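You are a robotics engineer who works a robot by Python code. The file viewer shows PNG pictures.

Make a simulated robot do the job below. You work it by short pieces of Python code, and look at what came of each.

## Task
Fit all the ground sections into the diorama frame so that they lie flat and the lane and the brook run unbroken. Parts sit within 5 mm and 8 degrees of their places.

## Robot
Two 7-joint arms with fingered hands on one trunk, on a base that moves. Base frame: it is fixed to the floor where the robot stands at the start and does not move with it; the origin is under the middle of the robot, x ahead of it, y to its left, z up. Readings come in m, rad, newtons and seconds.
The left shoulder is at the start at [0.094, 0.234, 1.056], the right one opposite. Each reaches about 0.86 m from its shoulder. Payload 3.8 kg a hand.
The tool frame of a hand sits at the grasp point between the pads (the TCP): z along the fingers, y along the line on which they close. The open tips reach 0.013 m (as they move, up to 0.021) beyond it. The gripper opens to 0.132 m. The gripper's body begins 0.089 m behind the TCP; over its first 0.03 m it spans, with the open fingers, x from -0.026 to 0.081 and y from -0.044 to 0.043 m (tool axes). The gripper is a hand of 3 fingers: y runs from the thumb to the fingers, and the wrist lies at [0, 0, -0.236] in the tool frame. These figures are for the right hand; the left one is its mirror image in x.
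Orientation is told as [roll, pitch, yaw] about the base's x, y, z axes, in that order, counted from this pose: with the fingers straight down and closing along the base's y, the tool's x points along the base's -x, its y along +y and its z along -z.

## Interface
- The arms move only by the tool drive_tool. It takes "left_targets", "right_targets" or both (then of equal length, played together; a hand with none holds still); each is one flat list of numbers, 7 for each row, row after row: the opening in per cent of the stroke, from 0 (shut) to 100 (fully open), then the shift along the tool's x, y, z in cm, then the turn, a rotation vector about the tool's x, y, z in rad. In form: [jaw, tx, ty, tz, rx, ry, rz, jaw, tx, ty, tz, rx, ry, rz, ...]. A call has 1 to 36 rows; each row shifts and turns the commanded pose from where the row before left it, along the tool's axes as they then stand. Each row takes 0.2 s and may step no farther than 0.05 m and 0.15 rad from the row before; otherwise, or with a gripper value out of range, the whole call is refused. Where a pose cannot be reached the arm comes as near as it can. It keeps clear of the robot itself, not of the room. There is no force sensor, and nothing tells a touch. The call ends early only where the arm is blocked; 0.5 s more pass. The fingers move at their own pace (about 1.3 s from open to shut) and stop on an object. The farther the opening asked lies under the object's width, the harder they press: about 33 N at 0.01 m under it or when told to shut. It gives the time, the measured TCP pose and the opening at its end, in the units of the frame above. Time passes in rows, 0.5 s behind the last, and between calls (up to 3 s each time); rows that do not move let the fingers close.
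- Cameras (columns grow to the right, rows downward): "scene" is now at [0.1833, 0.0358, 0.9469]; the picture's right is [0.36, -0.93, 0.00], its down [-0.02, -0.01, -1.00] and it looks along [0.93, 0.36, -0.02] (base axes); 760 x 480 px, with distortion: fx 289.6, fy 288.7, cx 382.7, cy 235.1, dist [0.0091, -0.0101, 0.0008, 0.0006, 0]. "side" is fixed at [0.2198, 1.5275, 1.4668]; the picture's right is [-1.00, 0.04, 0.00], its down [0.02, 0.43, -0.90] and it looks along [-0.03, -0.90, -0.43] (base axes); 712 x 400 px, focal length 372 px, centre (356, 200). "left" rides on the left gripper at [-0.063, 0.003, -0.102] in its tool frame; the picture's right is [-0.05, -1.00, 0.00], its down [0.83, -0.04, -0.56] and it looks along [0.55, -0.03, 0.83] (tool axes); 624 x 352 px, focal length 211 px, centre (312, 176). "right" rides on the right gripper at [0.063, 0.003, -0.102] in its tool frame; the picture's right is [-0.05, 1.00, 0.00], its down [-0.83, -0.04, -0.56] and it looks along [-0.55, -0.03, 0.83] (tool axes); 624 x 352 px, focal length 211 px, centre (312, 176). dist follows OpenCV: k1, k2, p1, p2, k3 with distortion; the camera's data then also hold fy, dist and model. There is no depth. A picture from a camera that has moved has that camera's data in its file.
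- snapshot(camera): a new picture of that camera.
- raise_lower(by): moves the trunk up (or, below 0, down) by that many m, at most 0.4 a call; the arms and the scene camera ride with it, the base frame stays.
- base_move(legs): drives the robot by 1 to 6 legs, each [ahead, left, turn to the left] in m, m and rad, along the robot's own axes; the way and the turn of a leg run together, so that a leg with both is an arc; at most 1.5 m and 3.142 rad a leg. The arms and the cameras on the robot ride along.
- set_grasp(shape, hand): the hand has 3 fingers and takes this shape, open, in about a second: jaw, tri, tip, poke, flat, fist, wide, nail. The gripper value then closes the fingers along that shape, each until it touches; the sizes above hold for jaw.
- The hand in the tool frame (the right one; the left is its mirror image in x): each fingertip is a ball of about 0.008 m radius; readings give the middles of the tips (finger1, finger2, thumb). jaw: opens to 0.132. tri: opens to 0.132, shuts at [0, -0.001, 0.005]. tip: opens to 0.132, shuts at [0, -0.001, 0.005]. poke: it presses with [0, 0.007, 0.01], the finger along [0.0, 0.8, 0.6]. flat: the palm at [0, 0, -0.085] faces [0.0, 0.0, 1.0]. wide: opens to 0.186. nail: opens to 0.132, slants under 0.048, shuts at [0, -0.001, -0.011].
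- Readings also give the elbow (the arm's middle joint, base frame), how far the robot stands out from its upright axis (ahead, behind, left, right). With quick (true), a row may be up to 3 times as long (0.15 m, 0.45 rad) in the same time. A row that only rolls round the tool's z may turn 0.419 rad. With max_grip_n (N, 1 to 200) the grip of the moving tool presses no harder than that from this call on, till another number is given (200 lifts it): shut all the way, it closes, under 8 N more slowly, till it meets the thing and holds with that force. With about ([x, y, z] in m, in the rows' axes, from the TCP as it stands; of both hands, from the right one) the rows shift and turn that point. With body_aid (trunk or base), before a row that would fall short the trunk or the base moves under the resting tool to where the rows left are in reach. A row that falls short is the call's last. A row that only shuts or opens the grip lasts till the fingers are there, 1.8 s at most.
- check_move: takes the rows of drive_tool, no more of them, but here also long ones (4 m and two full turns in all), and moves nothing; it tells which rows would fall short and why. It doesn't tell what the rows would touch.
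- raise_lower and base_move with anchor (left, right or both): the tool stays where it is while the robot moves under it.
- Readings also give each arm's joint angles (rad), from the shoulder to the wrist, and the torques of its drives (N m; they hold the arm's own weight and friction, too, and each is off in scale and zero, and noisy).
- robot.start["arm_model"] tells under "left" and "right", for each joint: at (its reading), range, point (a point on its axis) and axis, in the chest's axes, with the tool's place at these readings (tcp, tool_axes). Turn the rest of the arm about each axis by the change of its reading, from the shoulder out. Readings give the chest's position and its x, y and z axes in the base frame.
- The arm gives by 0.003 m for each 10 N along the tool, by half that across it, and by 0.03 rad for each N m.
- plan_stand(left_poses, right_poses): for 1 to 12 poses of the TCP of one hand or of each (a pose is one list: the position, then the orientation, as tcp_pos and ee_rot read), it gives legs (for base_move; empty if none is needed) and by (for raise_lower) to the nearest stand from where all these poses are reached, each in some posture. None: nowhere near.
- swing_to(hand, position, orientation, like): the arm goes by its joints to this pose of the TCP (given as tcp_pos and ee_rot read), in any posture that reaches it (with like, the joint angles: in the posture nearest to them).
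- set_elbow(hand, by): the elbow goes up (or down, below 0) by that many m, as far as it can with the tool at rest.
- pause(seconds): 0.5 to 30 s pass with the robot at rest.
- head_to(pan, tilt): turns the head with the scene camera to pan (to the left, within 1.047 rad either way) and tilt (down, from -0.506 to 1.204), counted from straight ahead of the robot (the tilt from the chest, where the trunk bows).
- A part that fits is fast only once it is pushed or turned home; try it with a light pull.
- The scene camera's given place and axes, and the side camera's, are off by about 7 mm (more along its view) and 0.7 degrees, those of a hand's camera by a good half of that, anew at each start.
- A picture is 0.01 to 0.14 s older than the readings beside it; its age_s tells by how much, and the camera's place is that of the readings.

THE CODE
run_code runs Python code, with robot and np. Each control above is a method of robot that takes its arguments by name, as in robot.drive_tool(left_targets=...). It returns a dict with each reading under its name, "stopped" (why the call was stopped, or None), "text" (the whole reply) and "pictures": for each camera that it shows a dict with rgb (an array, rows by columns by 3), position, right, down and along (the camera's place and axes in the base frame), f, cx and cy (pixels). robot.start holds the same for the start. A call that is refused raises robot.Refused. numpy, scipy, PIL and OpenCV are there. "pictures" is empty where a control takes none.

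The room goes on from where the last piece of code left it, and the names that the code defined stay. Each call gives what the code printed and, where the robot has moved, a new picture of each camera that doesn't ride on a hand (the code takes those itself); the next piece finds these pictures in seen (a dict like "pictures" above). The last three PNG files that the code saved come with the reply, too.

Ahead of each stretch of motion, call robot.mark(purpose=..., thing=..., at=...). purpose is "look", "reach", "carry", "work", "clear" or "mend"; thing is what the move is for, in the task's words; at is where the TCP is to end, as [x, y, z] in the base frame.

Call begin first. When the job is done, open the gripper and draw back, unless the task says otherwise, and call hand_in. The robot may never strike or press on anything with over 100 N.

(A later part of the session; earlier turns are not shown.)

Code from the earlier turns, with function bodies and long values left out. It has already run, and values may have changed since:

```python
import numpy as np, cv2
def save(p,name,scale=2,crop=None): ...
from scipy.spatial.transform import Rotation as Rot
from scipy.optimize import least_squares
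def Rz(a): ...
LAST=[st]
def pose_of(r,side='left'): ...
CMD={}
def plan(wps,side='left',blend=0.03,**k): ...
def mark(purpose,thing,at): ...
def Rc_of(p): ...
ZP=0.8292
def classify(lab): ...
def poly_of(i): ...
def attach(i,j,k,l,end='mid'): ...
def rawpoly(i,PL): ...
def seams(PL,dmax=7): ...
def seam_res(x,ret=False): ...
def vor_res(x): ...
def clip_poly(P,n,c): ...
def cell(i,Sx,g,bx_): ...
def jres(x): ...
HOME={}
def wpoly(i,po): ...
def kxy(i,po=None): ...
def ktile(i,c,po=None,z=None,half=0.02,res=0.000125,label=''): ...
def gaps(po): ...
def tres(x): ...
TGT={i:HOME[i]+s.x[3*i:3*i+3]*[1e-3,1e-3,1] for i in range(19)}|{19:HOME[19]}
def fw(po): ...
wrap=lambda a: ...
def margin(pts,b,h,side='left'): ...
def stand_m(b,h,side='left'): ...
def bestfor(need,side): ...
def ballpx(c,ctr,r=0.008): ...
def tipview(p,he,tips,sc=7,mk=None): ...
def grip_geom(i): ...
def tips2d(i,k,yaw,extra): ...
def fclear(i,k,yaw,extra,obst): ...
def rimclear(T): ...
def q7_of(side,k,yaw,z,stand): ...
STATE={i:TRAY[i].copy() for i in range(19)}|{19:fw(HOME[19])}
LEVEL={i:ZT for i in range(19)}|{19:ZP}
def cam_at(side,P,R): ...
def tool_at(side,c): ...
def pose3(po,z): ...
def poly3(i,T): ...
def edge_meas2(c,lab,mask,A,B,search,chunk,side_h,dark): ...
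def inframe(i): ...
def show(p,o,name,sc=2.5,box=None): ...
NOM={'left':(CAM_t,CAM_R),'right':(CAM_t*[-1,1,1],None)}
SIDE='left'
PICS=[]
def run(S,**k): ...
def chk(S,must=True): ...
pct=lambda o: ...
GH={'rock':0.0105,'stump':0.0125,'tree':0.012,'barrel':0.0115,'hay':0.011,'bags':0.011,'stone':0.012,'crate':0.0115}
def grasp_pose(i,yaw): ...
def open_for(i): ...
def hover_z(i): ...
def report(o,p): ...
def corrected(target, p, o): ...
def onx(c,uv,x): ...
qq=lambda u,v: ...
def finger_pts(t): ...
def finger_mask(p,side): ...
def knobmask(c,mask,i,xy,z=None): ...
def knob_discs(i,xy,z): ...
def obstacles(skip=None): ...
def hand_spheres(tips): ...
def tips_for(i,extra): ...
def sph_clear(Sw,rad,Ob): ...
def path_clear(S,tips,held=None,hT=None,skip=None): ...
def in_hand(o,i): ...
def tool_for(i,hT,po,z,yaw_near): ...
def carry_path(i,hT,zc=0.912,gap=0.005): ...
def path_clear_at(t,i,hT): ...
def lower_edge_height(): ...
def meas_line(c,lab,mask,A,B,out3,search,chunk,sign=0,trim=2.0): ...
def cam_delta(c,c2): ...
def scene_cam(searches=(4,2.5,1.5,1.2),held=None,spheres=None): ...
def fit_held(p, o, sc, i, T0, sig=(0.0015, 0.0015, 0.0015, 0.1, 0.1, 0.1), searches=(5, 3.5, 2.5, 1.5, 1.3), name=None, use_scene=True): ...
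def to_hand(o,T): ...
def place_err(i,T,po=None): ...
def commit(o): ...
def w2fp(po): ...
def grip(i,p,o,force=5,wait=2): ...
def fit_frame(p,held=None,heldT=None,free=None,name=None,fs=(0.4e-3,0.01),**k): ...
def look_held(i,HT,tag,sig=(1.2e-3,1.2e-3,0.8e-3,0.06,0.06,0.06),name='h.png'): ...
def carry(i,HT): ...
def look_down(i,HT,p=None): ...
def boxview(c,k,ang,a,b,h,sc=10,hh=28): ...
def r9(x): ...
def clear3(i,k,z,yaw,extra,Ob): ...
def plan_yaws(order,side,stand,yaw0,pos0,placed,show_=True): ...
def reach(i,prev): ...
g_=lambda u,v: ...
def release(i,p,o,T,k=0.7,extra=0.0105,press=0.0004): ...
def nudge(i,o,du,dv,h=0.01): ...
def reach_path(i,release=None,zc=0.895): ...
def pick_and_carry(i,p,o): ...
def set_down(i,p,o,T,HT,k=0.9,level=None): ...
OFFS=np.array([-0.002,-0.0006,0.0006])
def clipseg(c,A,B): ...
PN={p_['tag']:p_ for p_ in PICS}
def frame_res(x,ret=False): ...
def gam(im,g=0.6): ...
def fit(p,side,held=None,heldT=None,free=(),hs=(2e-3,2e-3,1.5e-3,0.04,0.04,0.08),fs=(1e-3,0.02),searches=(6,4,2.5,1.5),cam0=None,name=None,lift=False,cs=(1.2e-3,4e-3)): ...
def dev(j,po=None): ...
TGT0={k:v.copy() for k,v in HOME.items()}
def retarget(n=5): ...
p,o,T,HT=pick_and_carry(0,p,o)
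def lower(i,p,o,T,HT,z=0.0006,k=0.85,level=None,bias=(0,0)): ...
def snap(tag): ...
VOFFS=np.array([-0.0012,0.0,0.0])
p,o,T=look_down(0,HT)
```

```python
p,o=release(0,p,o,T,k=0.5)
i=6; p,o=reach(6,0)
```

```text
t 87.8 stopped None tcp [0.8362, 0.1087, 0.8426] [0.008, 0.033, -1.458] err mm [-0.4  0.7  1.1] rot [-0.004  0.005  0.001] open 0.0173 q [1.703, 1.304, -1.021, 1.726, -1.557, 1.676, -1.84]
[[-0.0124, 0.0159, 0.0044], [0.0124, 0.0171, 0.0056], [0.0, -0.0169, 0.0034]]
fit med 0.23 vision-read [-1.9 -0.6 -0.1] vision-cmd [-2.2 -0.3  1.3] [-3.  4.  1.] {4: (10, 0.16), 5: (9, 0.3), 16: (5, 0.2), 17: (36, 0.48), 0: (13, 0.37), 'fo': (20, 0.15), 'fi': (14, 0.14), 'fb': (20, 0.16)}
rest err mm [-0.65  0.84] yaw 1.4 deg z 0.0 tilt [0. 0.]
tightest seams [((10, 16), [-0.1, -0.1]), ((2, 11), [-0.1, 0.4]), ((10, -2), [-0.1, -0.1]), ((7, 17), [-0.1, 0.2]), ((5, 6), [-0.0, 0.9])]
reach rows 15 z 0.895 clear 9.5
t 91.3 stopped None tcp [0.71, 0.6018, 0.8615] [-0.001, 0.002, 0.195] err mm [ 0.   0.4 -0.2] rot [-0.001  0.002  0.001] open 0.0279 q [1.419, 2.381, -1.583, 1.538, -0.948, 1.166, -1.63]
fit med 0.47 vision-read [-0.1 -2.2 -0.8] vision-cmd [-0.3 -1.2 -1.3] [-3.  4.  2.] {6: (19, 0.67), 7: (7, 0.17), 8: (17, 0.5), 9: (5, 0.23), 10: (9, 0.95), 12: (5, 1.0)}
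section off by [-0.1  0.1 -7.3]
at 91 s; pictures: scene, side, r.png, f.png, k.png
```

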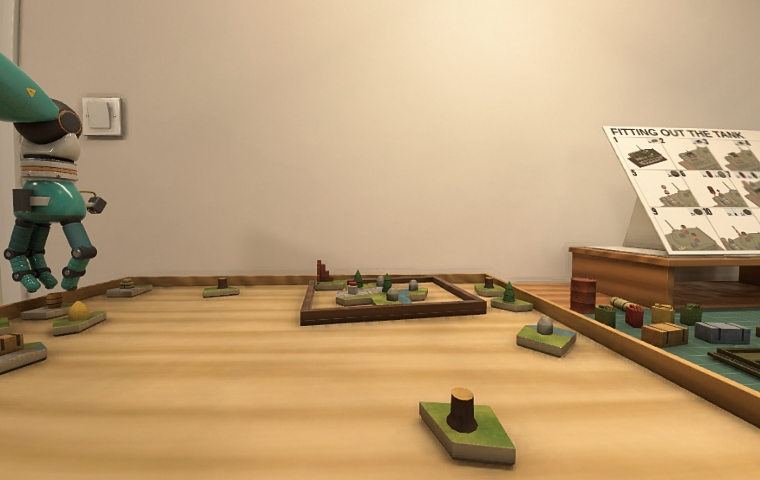

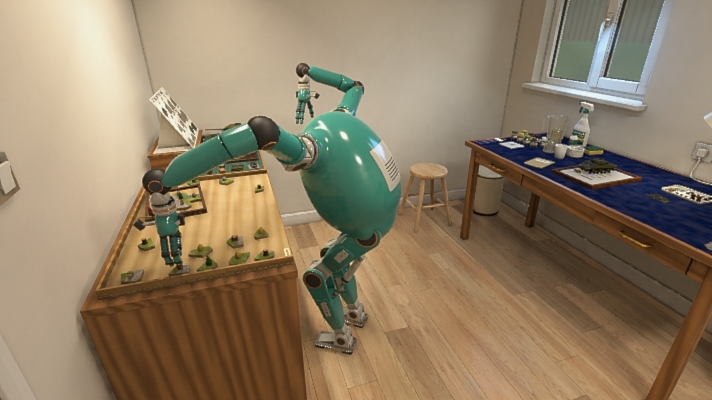

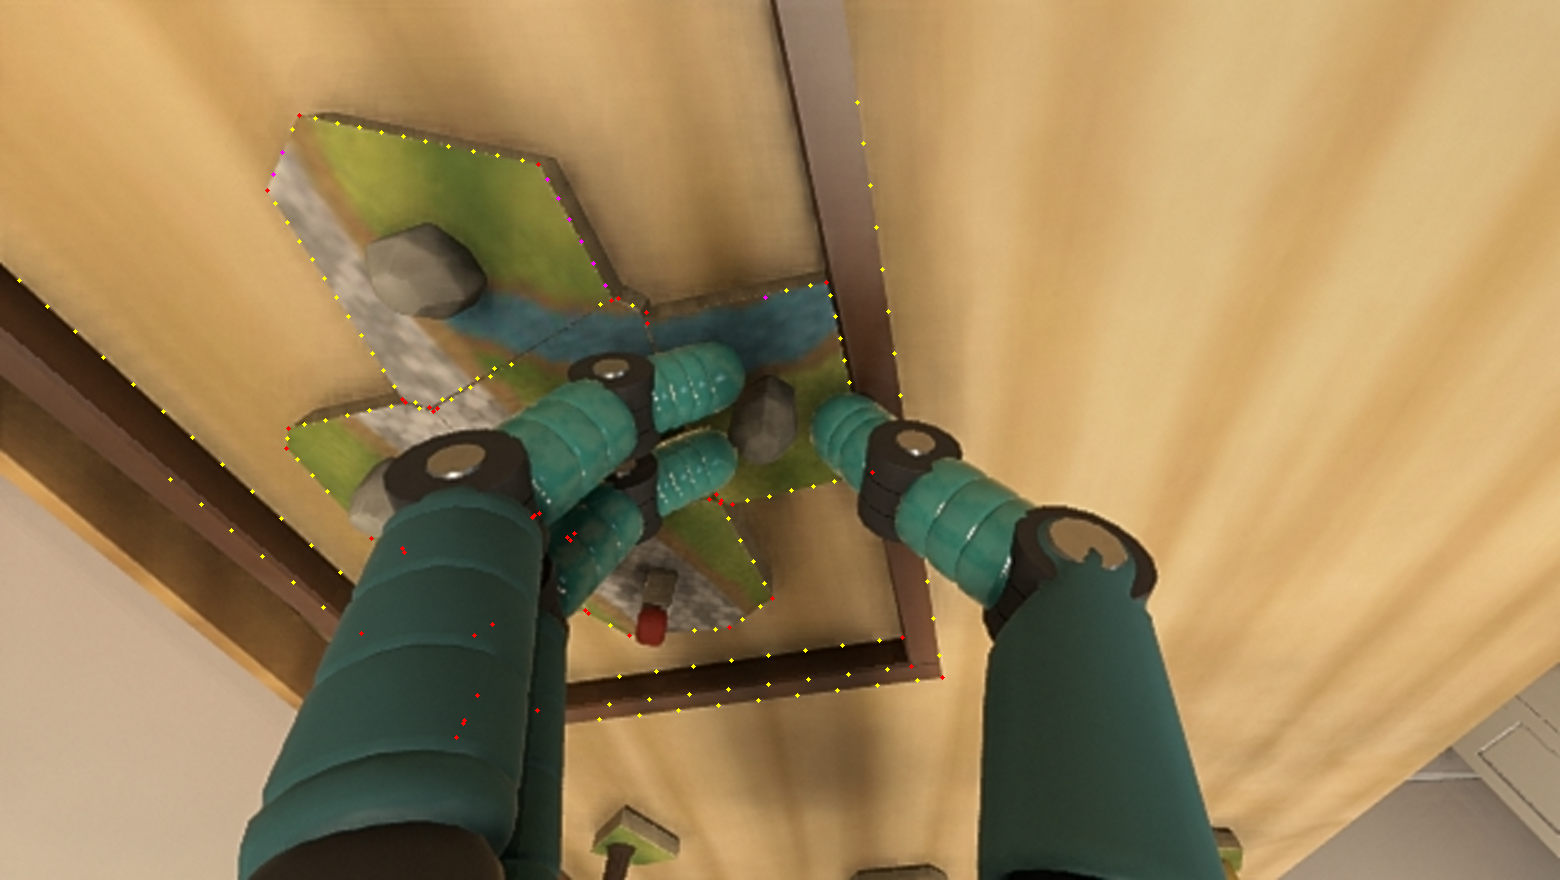

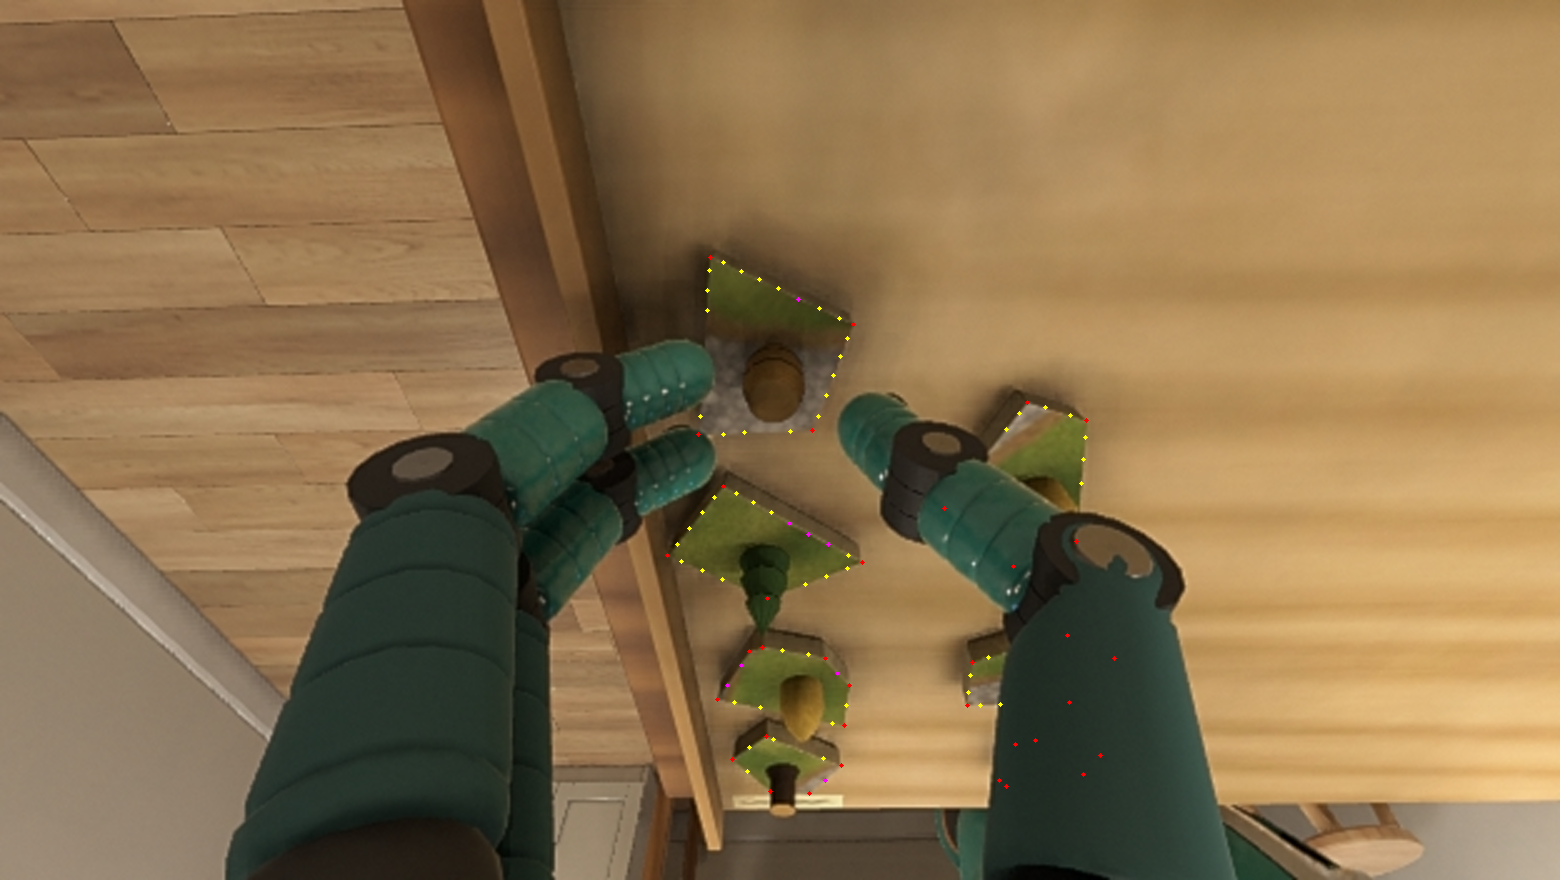

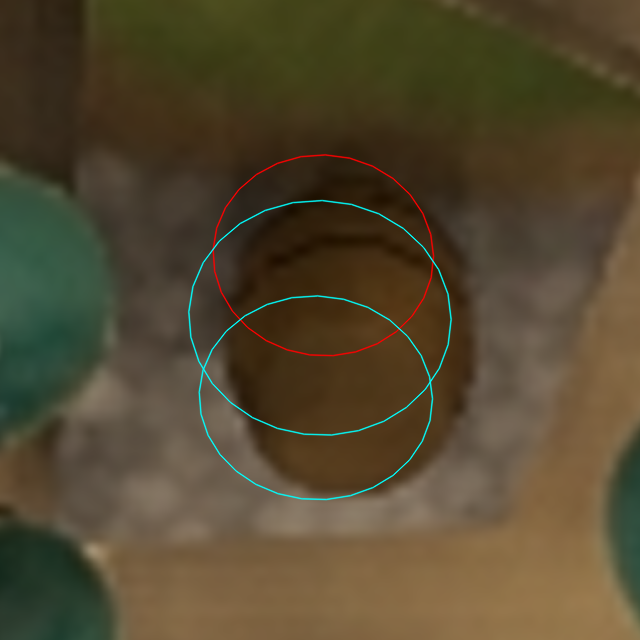

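```python
nudge(6,o,30,8)
p,o,T,HT=pick_and_carry(6,p,o)
```

```text
handle shift [-0.1 -2.1]
t 93.5 stopped None tcp [0.7063, 0.5998, 0.8397] [-0.001, 0.002, 0.193] err mm [-1.8 -0.2  1.1] rot [-0.005  0.006  0.002] open 0.0057 q [1.443, 2.365, -1.646, 1.567, -0.963, 1.107, -1.618]
[[-0.0127, 0.0154, 0.0058], [0.012, 0.012, 0.0045], [-0.0001, -0.0109, 0.006]]
fit med 0.56 vision-read [ 0.1 -1.8 -1. ] vision-cmd [-1.3 -1.9 -0.5] [-5.  8.  3.] {6: (14, 0.55), 7: (10, 0.52), 8: (13, 0.35), 10: (10, 1.1), 12: (5, 0.6)}
moved [ -0.5   1.8 -26.8] handle in tool [-0.9  4.6 16.8]
carry rows 14 z 0.912 clear 17.2 20.9
t 96.8 stopped None tcp [0.8519, 0.22, 0.8619] [0.0, 0.002, 0.542] err mm [-1.3 -2.1  0.3] rot [ 0.001 -0.001  0.002] open 0.0053 q [1.438, 1.548, -0.752, 1.71, -1.496, 1.679, -0.113]
[[-0.0127, 0.0154, 0.0058], [0.012, 0.0109, 0.0047], [-0.0001, -0.0109, 0.006]]
fit med 0.27 vision-read [-1.   0.6 -1. ] vision-cmd [-2.5 -1.  -0.6] [1. 1. 0.] {4: (25, 0.44), 19: (13, 0.15), 2: (27, 0.29), 5: (13, 0.27), 16: (17, 0.22), 17: (18, 0.54), 0: (1, 0.27), 6: (14, 0.29), 'fo': (25, 0.25), 'fi': (23, 0.2), 'fb': (20, 0.3)}
held d [  0.    0.3  -0.  -13.3 -14.7 -18.9   0.   -0.1  -0. ] sd [ 0.1  0.2  0.3 17.1  8.3  6.3] n [21, 7] med [0.19, 0.35] tilt deg [-0.8  0.7]
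err mm [-0.33 -0.23] yaw -1.1 deg z 15.0 tilt [-0.8  0.7]
at 97 s; pictures: scene, side, f.png, h.png
```

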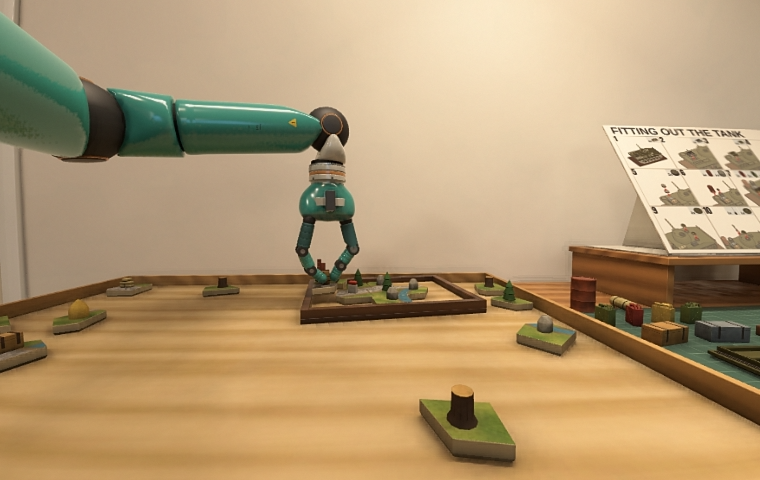

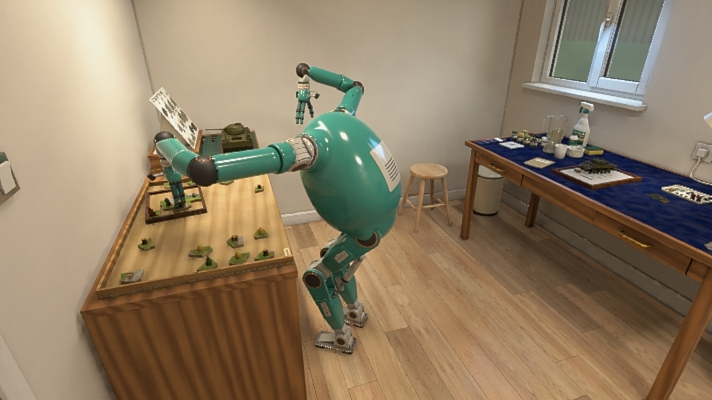

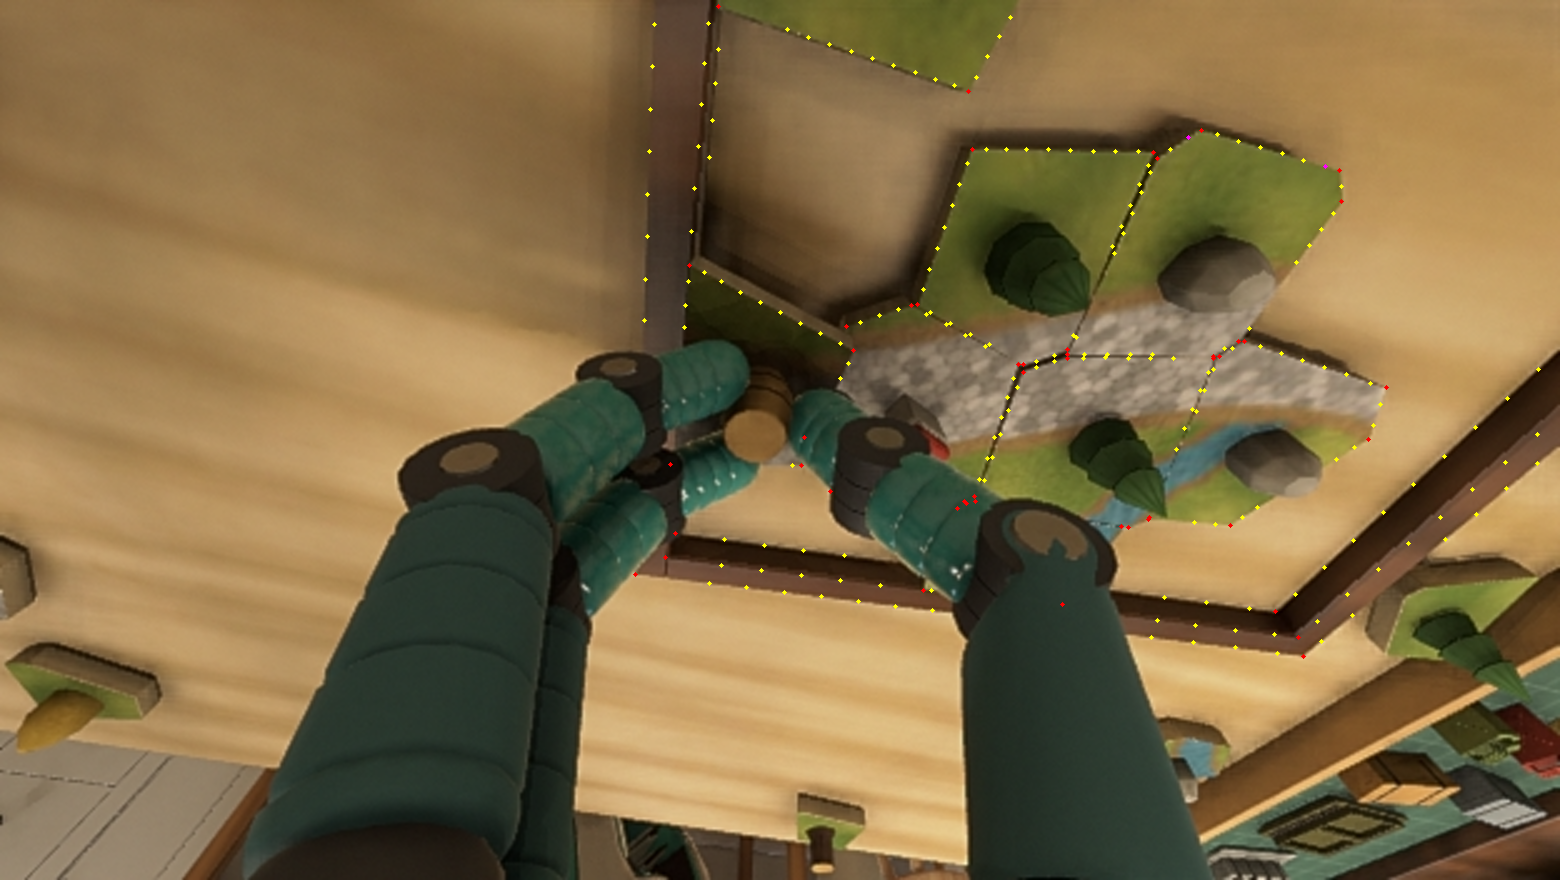

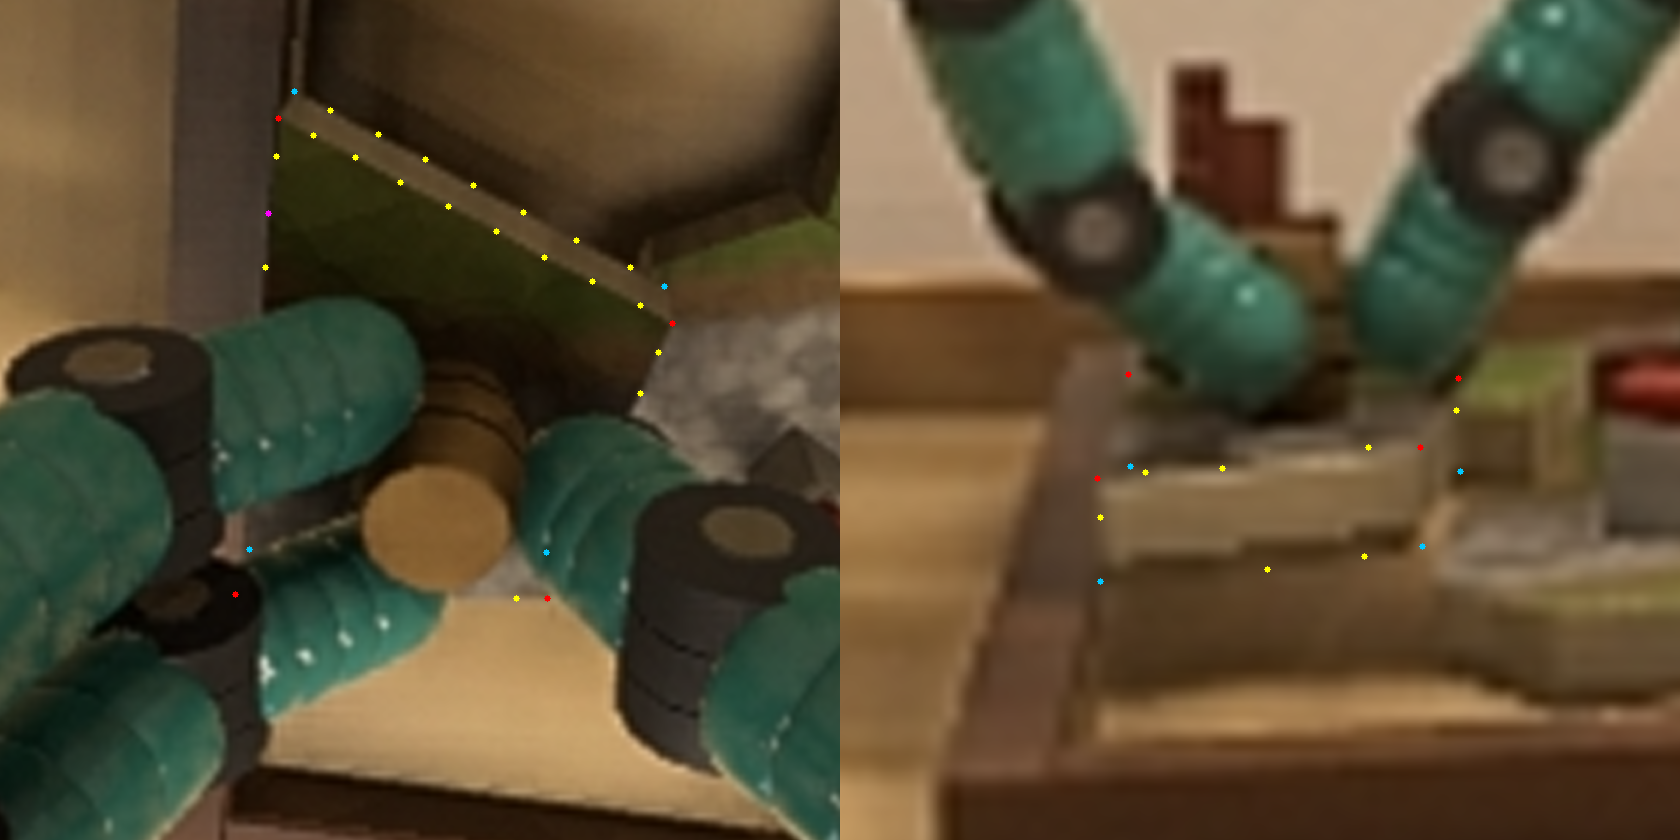

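```python
p,o,T,ok_=set_down(6,p,o,T,HT)
```

```text
tightest seams [((7, 17), [-0.3, 0.1]), ((7, -4), [-0.1, -0.1]), ((10, -2), [-0.0, -0.1]), ((2, 11), [-0.0, 0.3]), ((3, -4), [0.0, -0.0])]
t 97.9 stopped None tcp [0.8533, 0.2221, 0.8481] [-0.001, 0.002, 0.56] err mm [-0.2 -0.2  0.8] rot [ 0.001 -0.002  0.002] open 0.0053 q [1.412, 1.543, -0.761, 1.71, -1.51, 1.648, -0.099]
[[-0.0127, 0.0154, 0.0058], [0.012, 0.0109, 0.0047], [-0.0001, -0.0109, 0.006]]
fit med 0.30 vision-read [-1.1  0.3 -0.4] vision-cmd [-1.5 -0.   0.2] [ 1.  1. -0.] {4: (27, 0.42), 19: (15, 0.12), 2: (27, 0.46), 5: (13, 0.49), 16: (16, 0.34), 17: (19, 0.5), 0: (2, 0.13), 6: (12, 0.41), 'fo': (26, 0.21), 'fi': (24, 0.19), 'fb': (21, 0.33)}
in hand [-0.1 -0.   0.   0.9  0.2  8.1] err mm [1.3 0.5] yaw -0.5 deg z 1.4 tilt [-0.8  0.8] others {}
t 99.4 stopped None tcp [0.8523, 0.2208, 0.8453] [-0.001, 0.002, 0.56] err mm [-0.5 -0.8 -0.1] rot [ 0.001 -0.002  0.002] open 0.0181 q [1.408, 1.541, -0.761, 1.716, -1.513, 1.642, -0.096]
[[-0.0118, 0.0169, 0.0047], [0.0119, 0.0164, 0.0049], [-0.0004, -0.0168, 0.0044]]
fit med 0.28 vision-read [-0.9 -0.2  0.2] vision-cmd [-1.6 -0.7 -0. ] [ 0.  1. -1.] {4: (28, 0.44), 19: (15, 0.12), 2: (29, 0.3), 5: (15, 0.31), 16: (18, 0.24), 17: (19, 0.3), 0: (4, 0.3), 6: (13, 0.41), 'fo': (26, 0.29), 'fi': (25, 0.21), 'fb': (21, 0.32)}
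rest err mm [0.13 0.22] yaw 0.1 deg z 0.0 tilt [0. 0.]
tightest seams [((7, 17), [-0.3, 0.0]), ((7, -4), [-0.1, -0.1]), ((10, -2), [-0.1, -0.0]), ((2, 11), [-0.1, 0.3]), ((3, -4), [-0.0, -0.1])]
at 99 s; pictures: scene, side, f.png, r.png
```

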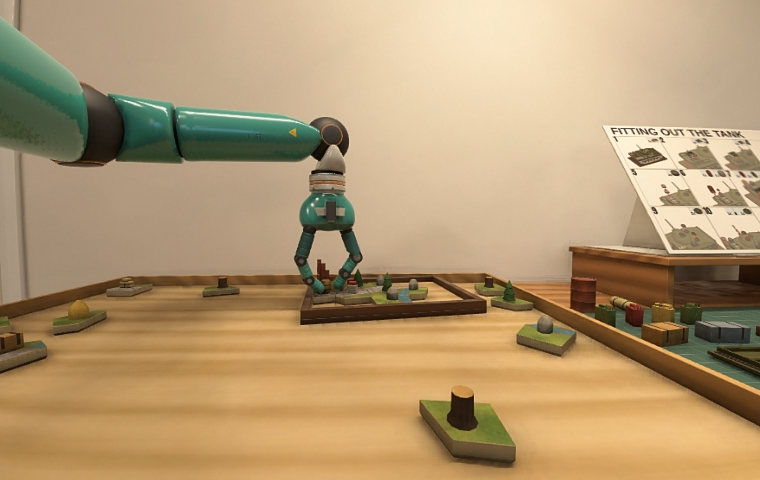

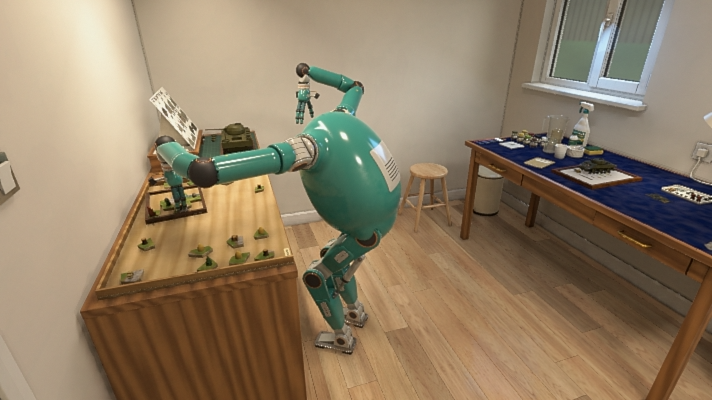

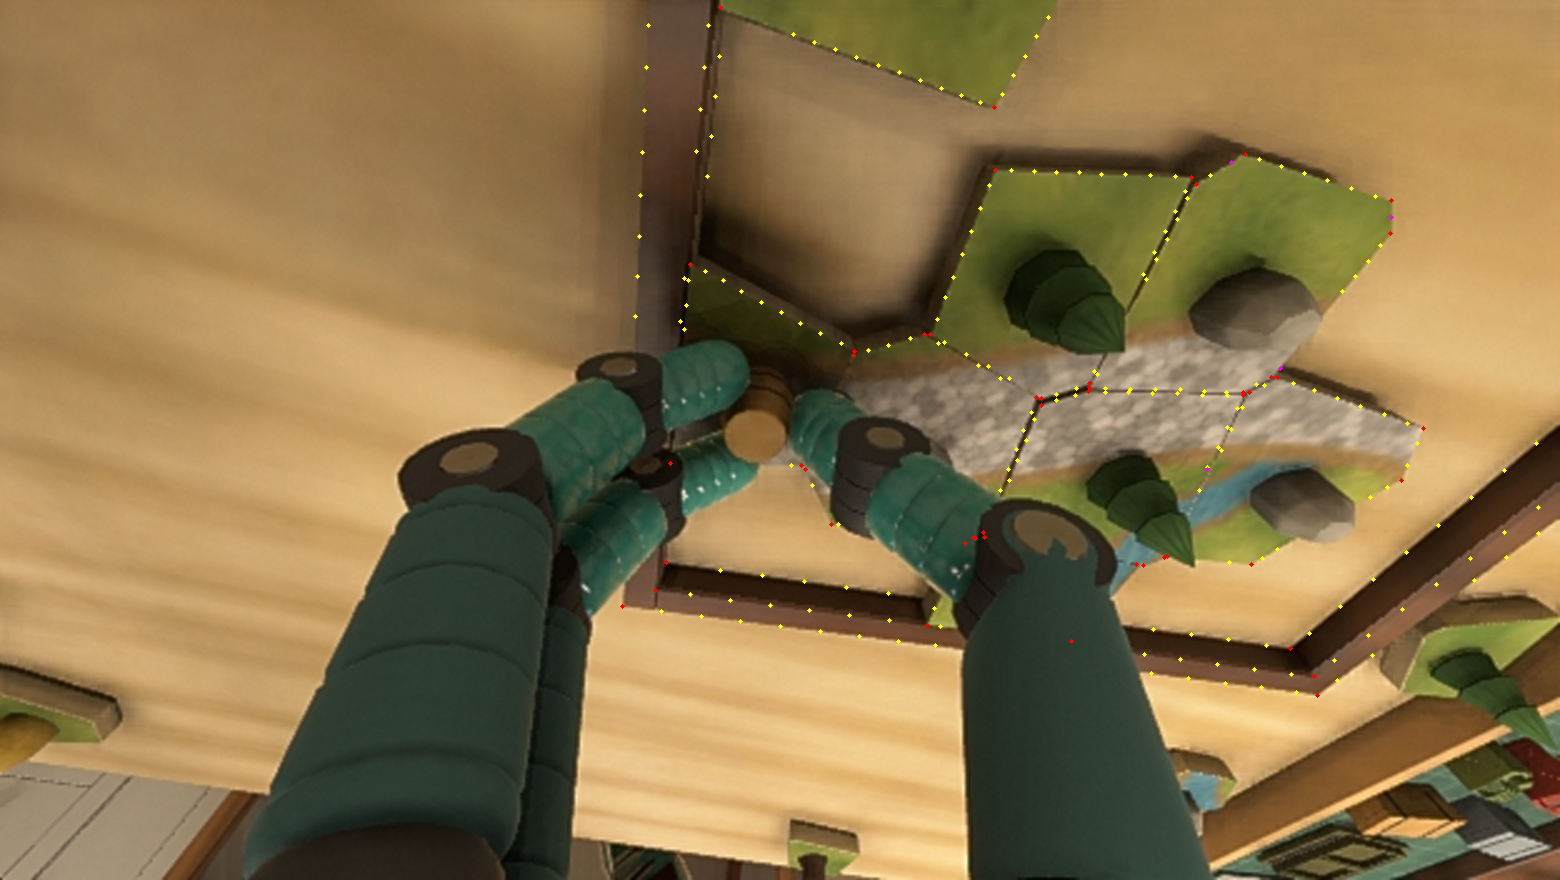

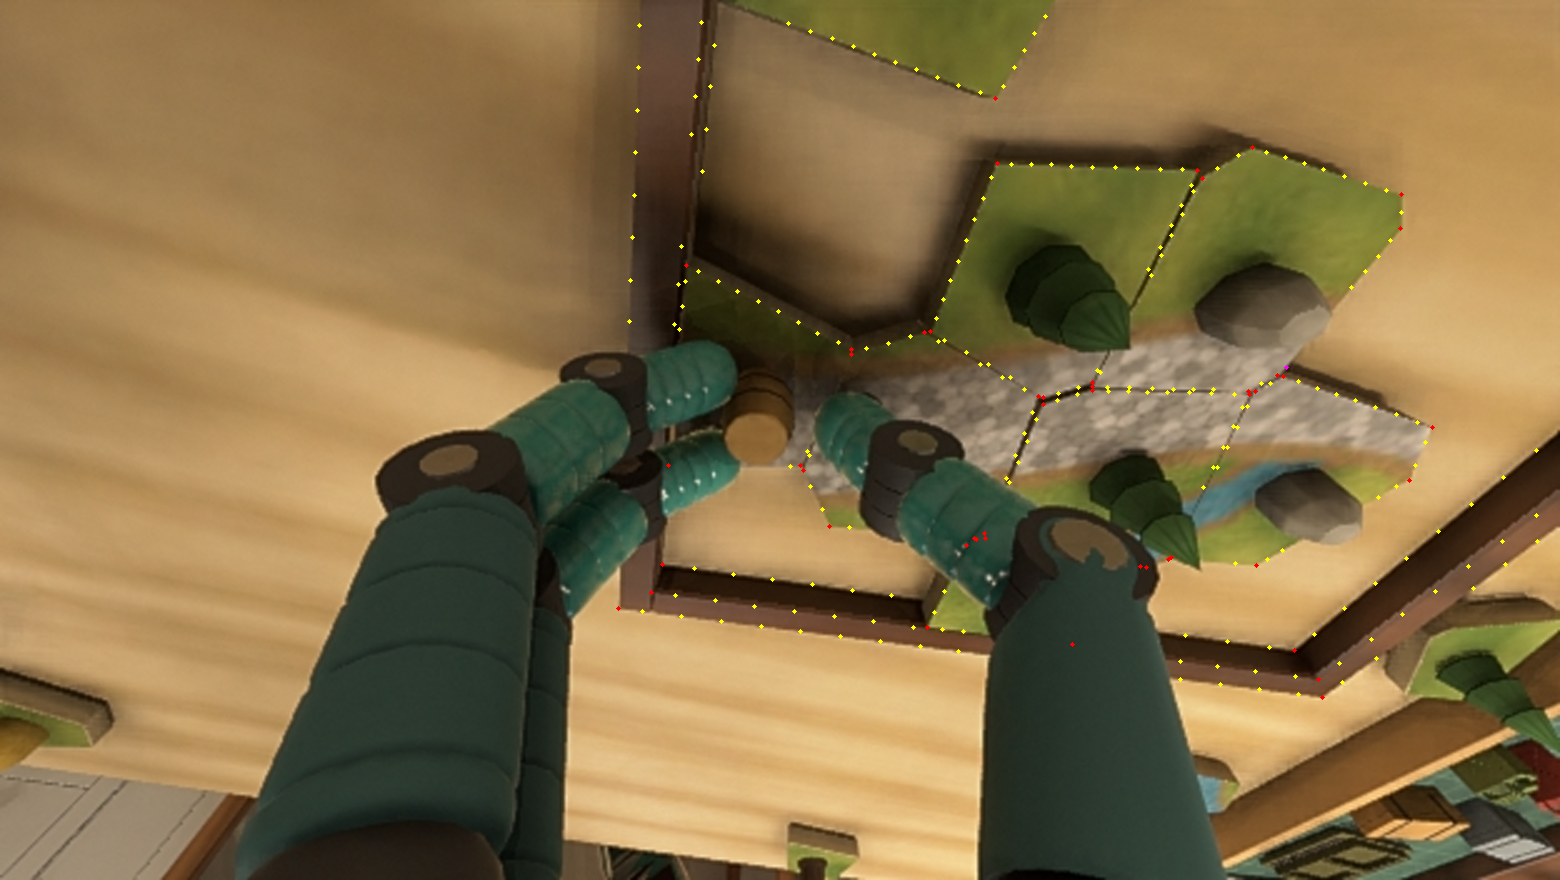

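```python
i=1
p,o=reach(1,6)
```

```text
reach rows 9 z 0.895 clear 8.4
t 101.7 stopped None tcp [0.8807, 0.4528, 0.8615] [0.001, 0.005, 0.511] err mm [-0.8  0.2 -0.2] rot [-0.002  0.005 -0.001] open 0.0261 q [1.154, 1.841, -0.785, 1.276, -1.293, 1.494, -0.853]
fit med 0.28 vision-read [-0.9 -1.1 -0.3] vision-cmd [-1.6 -1.2 -0.3] [-3.  6. -2.] {4: (3, 0.83), 19: (3, 0.24), 2: (6, 0.15), 5: (7, 0.53), 6: (3, 0.22), 1: (16, 0.23), 3: (19, 0.51), 8: (14, 0.52), 'fo': (20, 0.24), 'fi': (7, 0.17), 'fb': (6, 0.24)}
section off by [-0.1 -0.   2.6]
at 102 s; pictures: scene, side, f.png, k.png
```

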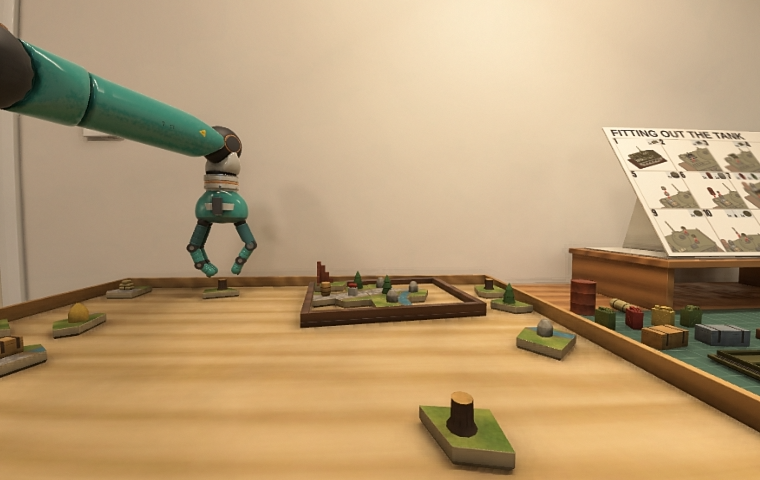

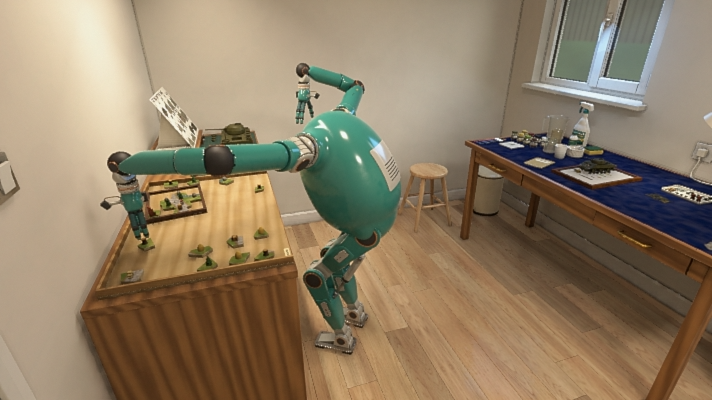

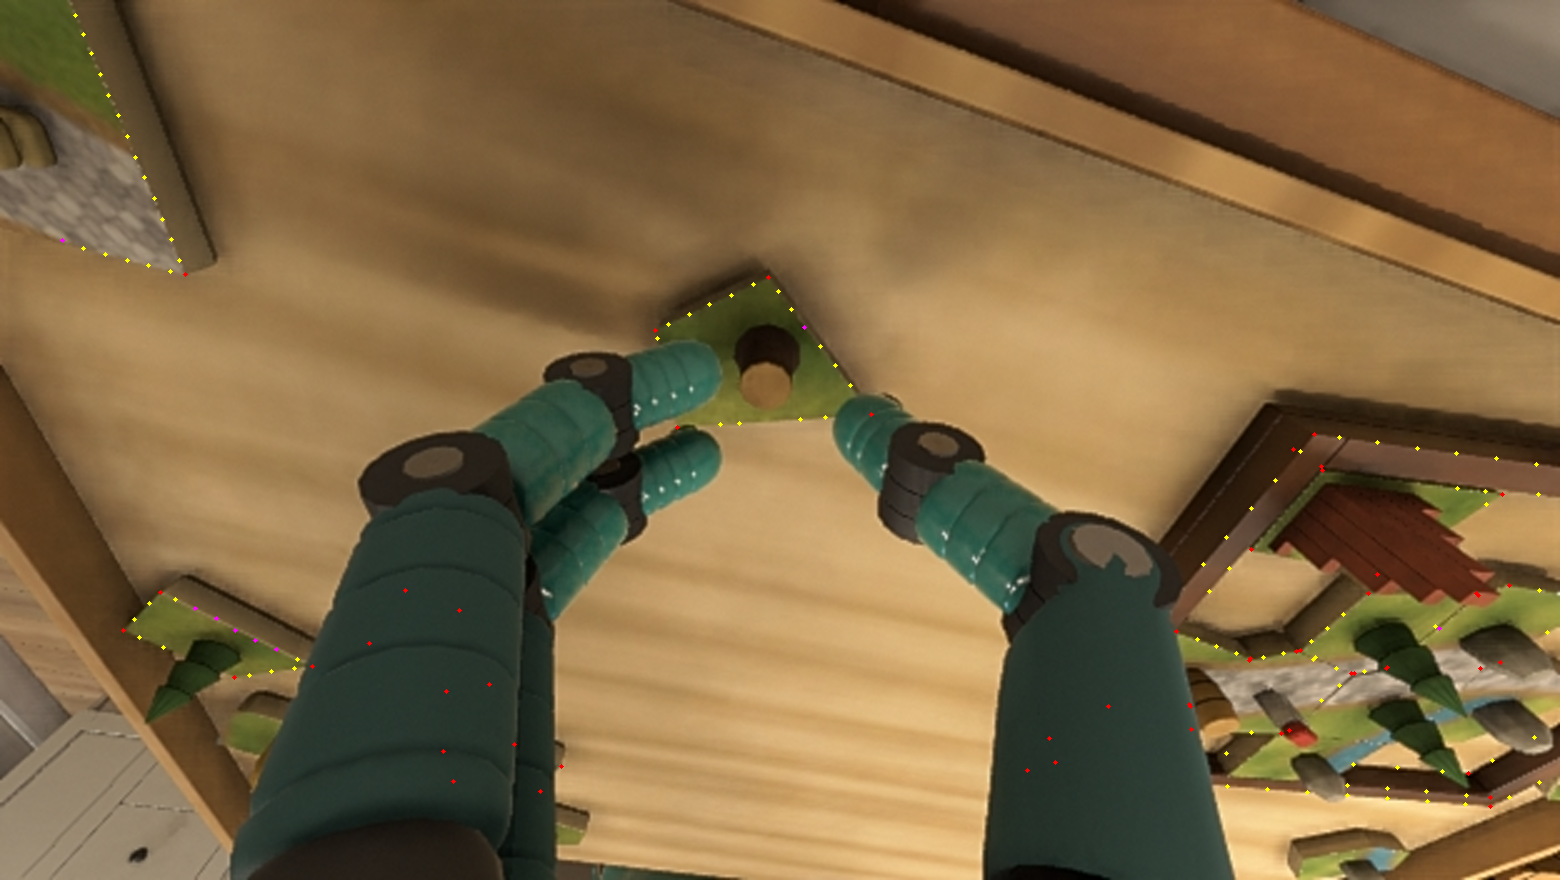

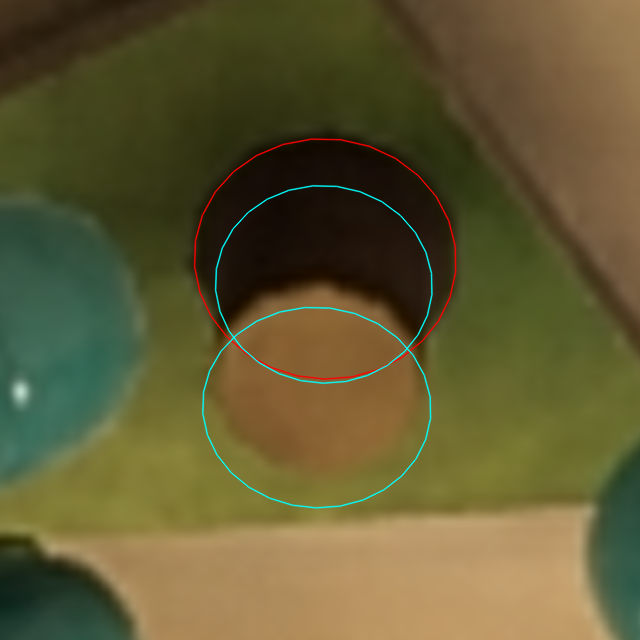

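```python
import inspect
GH['stump']=0.0115
nudge(1,o,-2,-4,h=0.0)
p,o,T,HT=pick_and_carry(1,p,o)
```

```text
handle shift [0.2 0.3]
t 104.1 stopped None tcp [0.881, 0.4527, 0.839] [-0.004, -0.005, 0.508] err mm [-0.2 -0.7  1.4] rot [-0.004 -0.001 -0.006] open 0.0052 q [1.107, 1.84, -0.806, 1.302, -1.283, 1.414, -0.845]
[[-0.0118, 0.0093, 0.0052], [0.0118, 0.0099, 0.0053], [-0.0002, -0.012, 0.0041]]
fit med 0.37 vision-read [-0.5 -0.6 -1.2] vision-cmd [-1.2 -1.7  0.3] [-3.  0. -3.] {19: (1, 0.26), 2: (5, 0.53), 5: (6, 0.37), 6: (7, 1.19), 1: (8, 0.31), 3: (12, 0.3), 8: (16, 0.8), 'fo': (21, 0.26), 'fi': (9, 0.26), 'fb': (7, 0.52)}
moved [ -0.4  -1.  -10.1] handle in tool [ 1.   2.5 16.6]
carry rows 15 z 0.912 clear 32.8 17.9
t 107.5 stopped None tcp [0.8912, 0.0208, 0.8615] [0.003, -0.006, 1.864] err mm [-1.8  0.6  0.1] rot [-0.     0.006 -0.003] open 0.0046 q [1.843, 0.99, -1.026, 1.295, -1.642, 1.745, 1.37]
[[-0.0119, 0.0093, 0.0074], [0.0118, 0.0099, 0.0053], [-0.0002, -0.012, 0.0041]]
fit med 0.36 vision-read [-0.7  0.5 -0.4] vision-cmd [-2.6  0.5 -1.3] [-2.  8. -2.] {16: (3, 0.23), 17: (32, 0.5), 0: (11, 0.36), 1: (7, 0.07), 'fo': (20, 0.47), 'fi': (26, 0.16), 'fb': (27, 0.42)}
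held d [  0.   -0.    0.2  33.7 -39.8  -2.2  -0.1   0.1  -0.1] sd [ 0.1  0.1  0.4  8.9 11.2  6.4] n [18, 12] med [0.22, 0.4] tilt deg [-1.8 -1.8]
err mm [0.5  1.51] yaw -0.2 deg z 14.2 tilt [-1.8 -1.8]
at 108 s; pictures: scene, side, f.png, h.png
```

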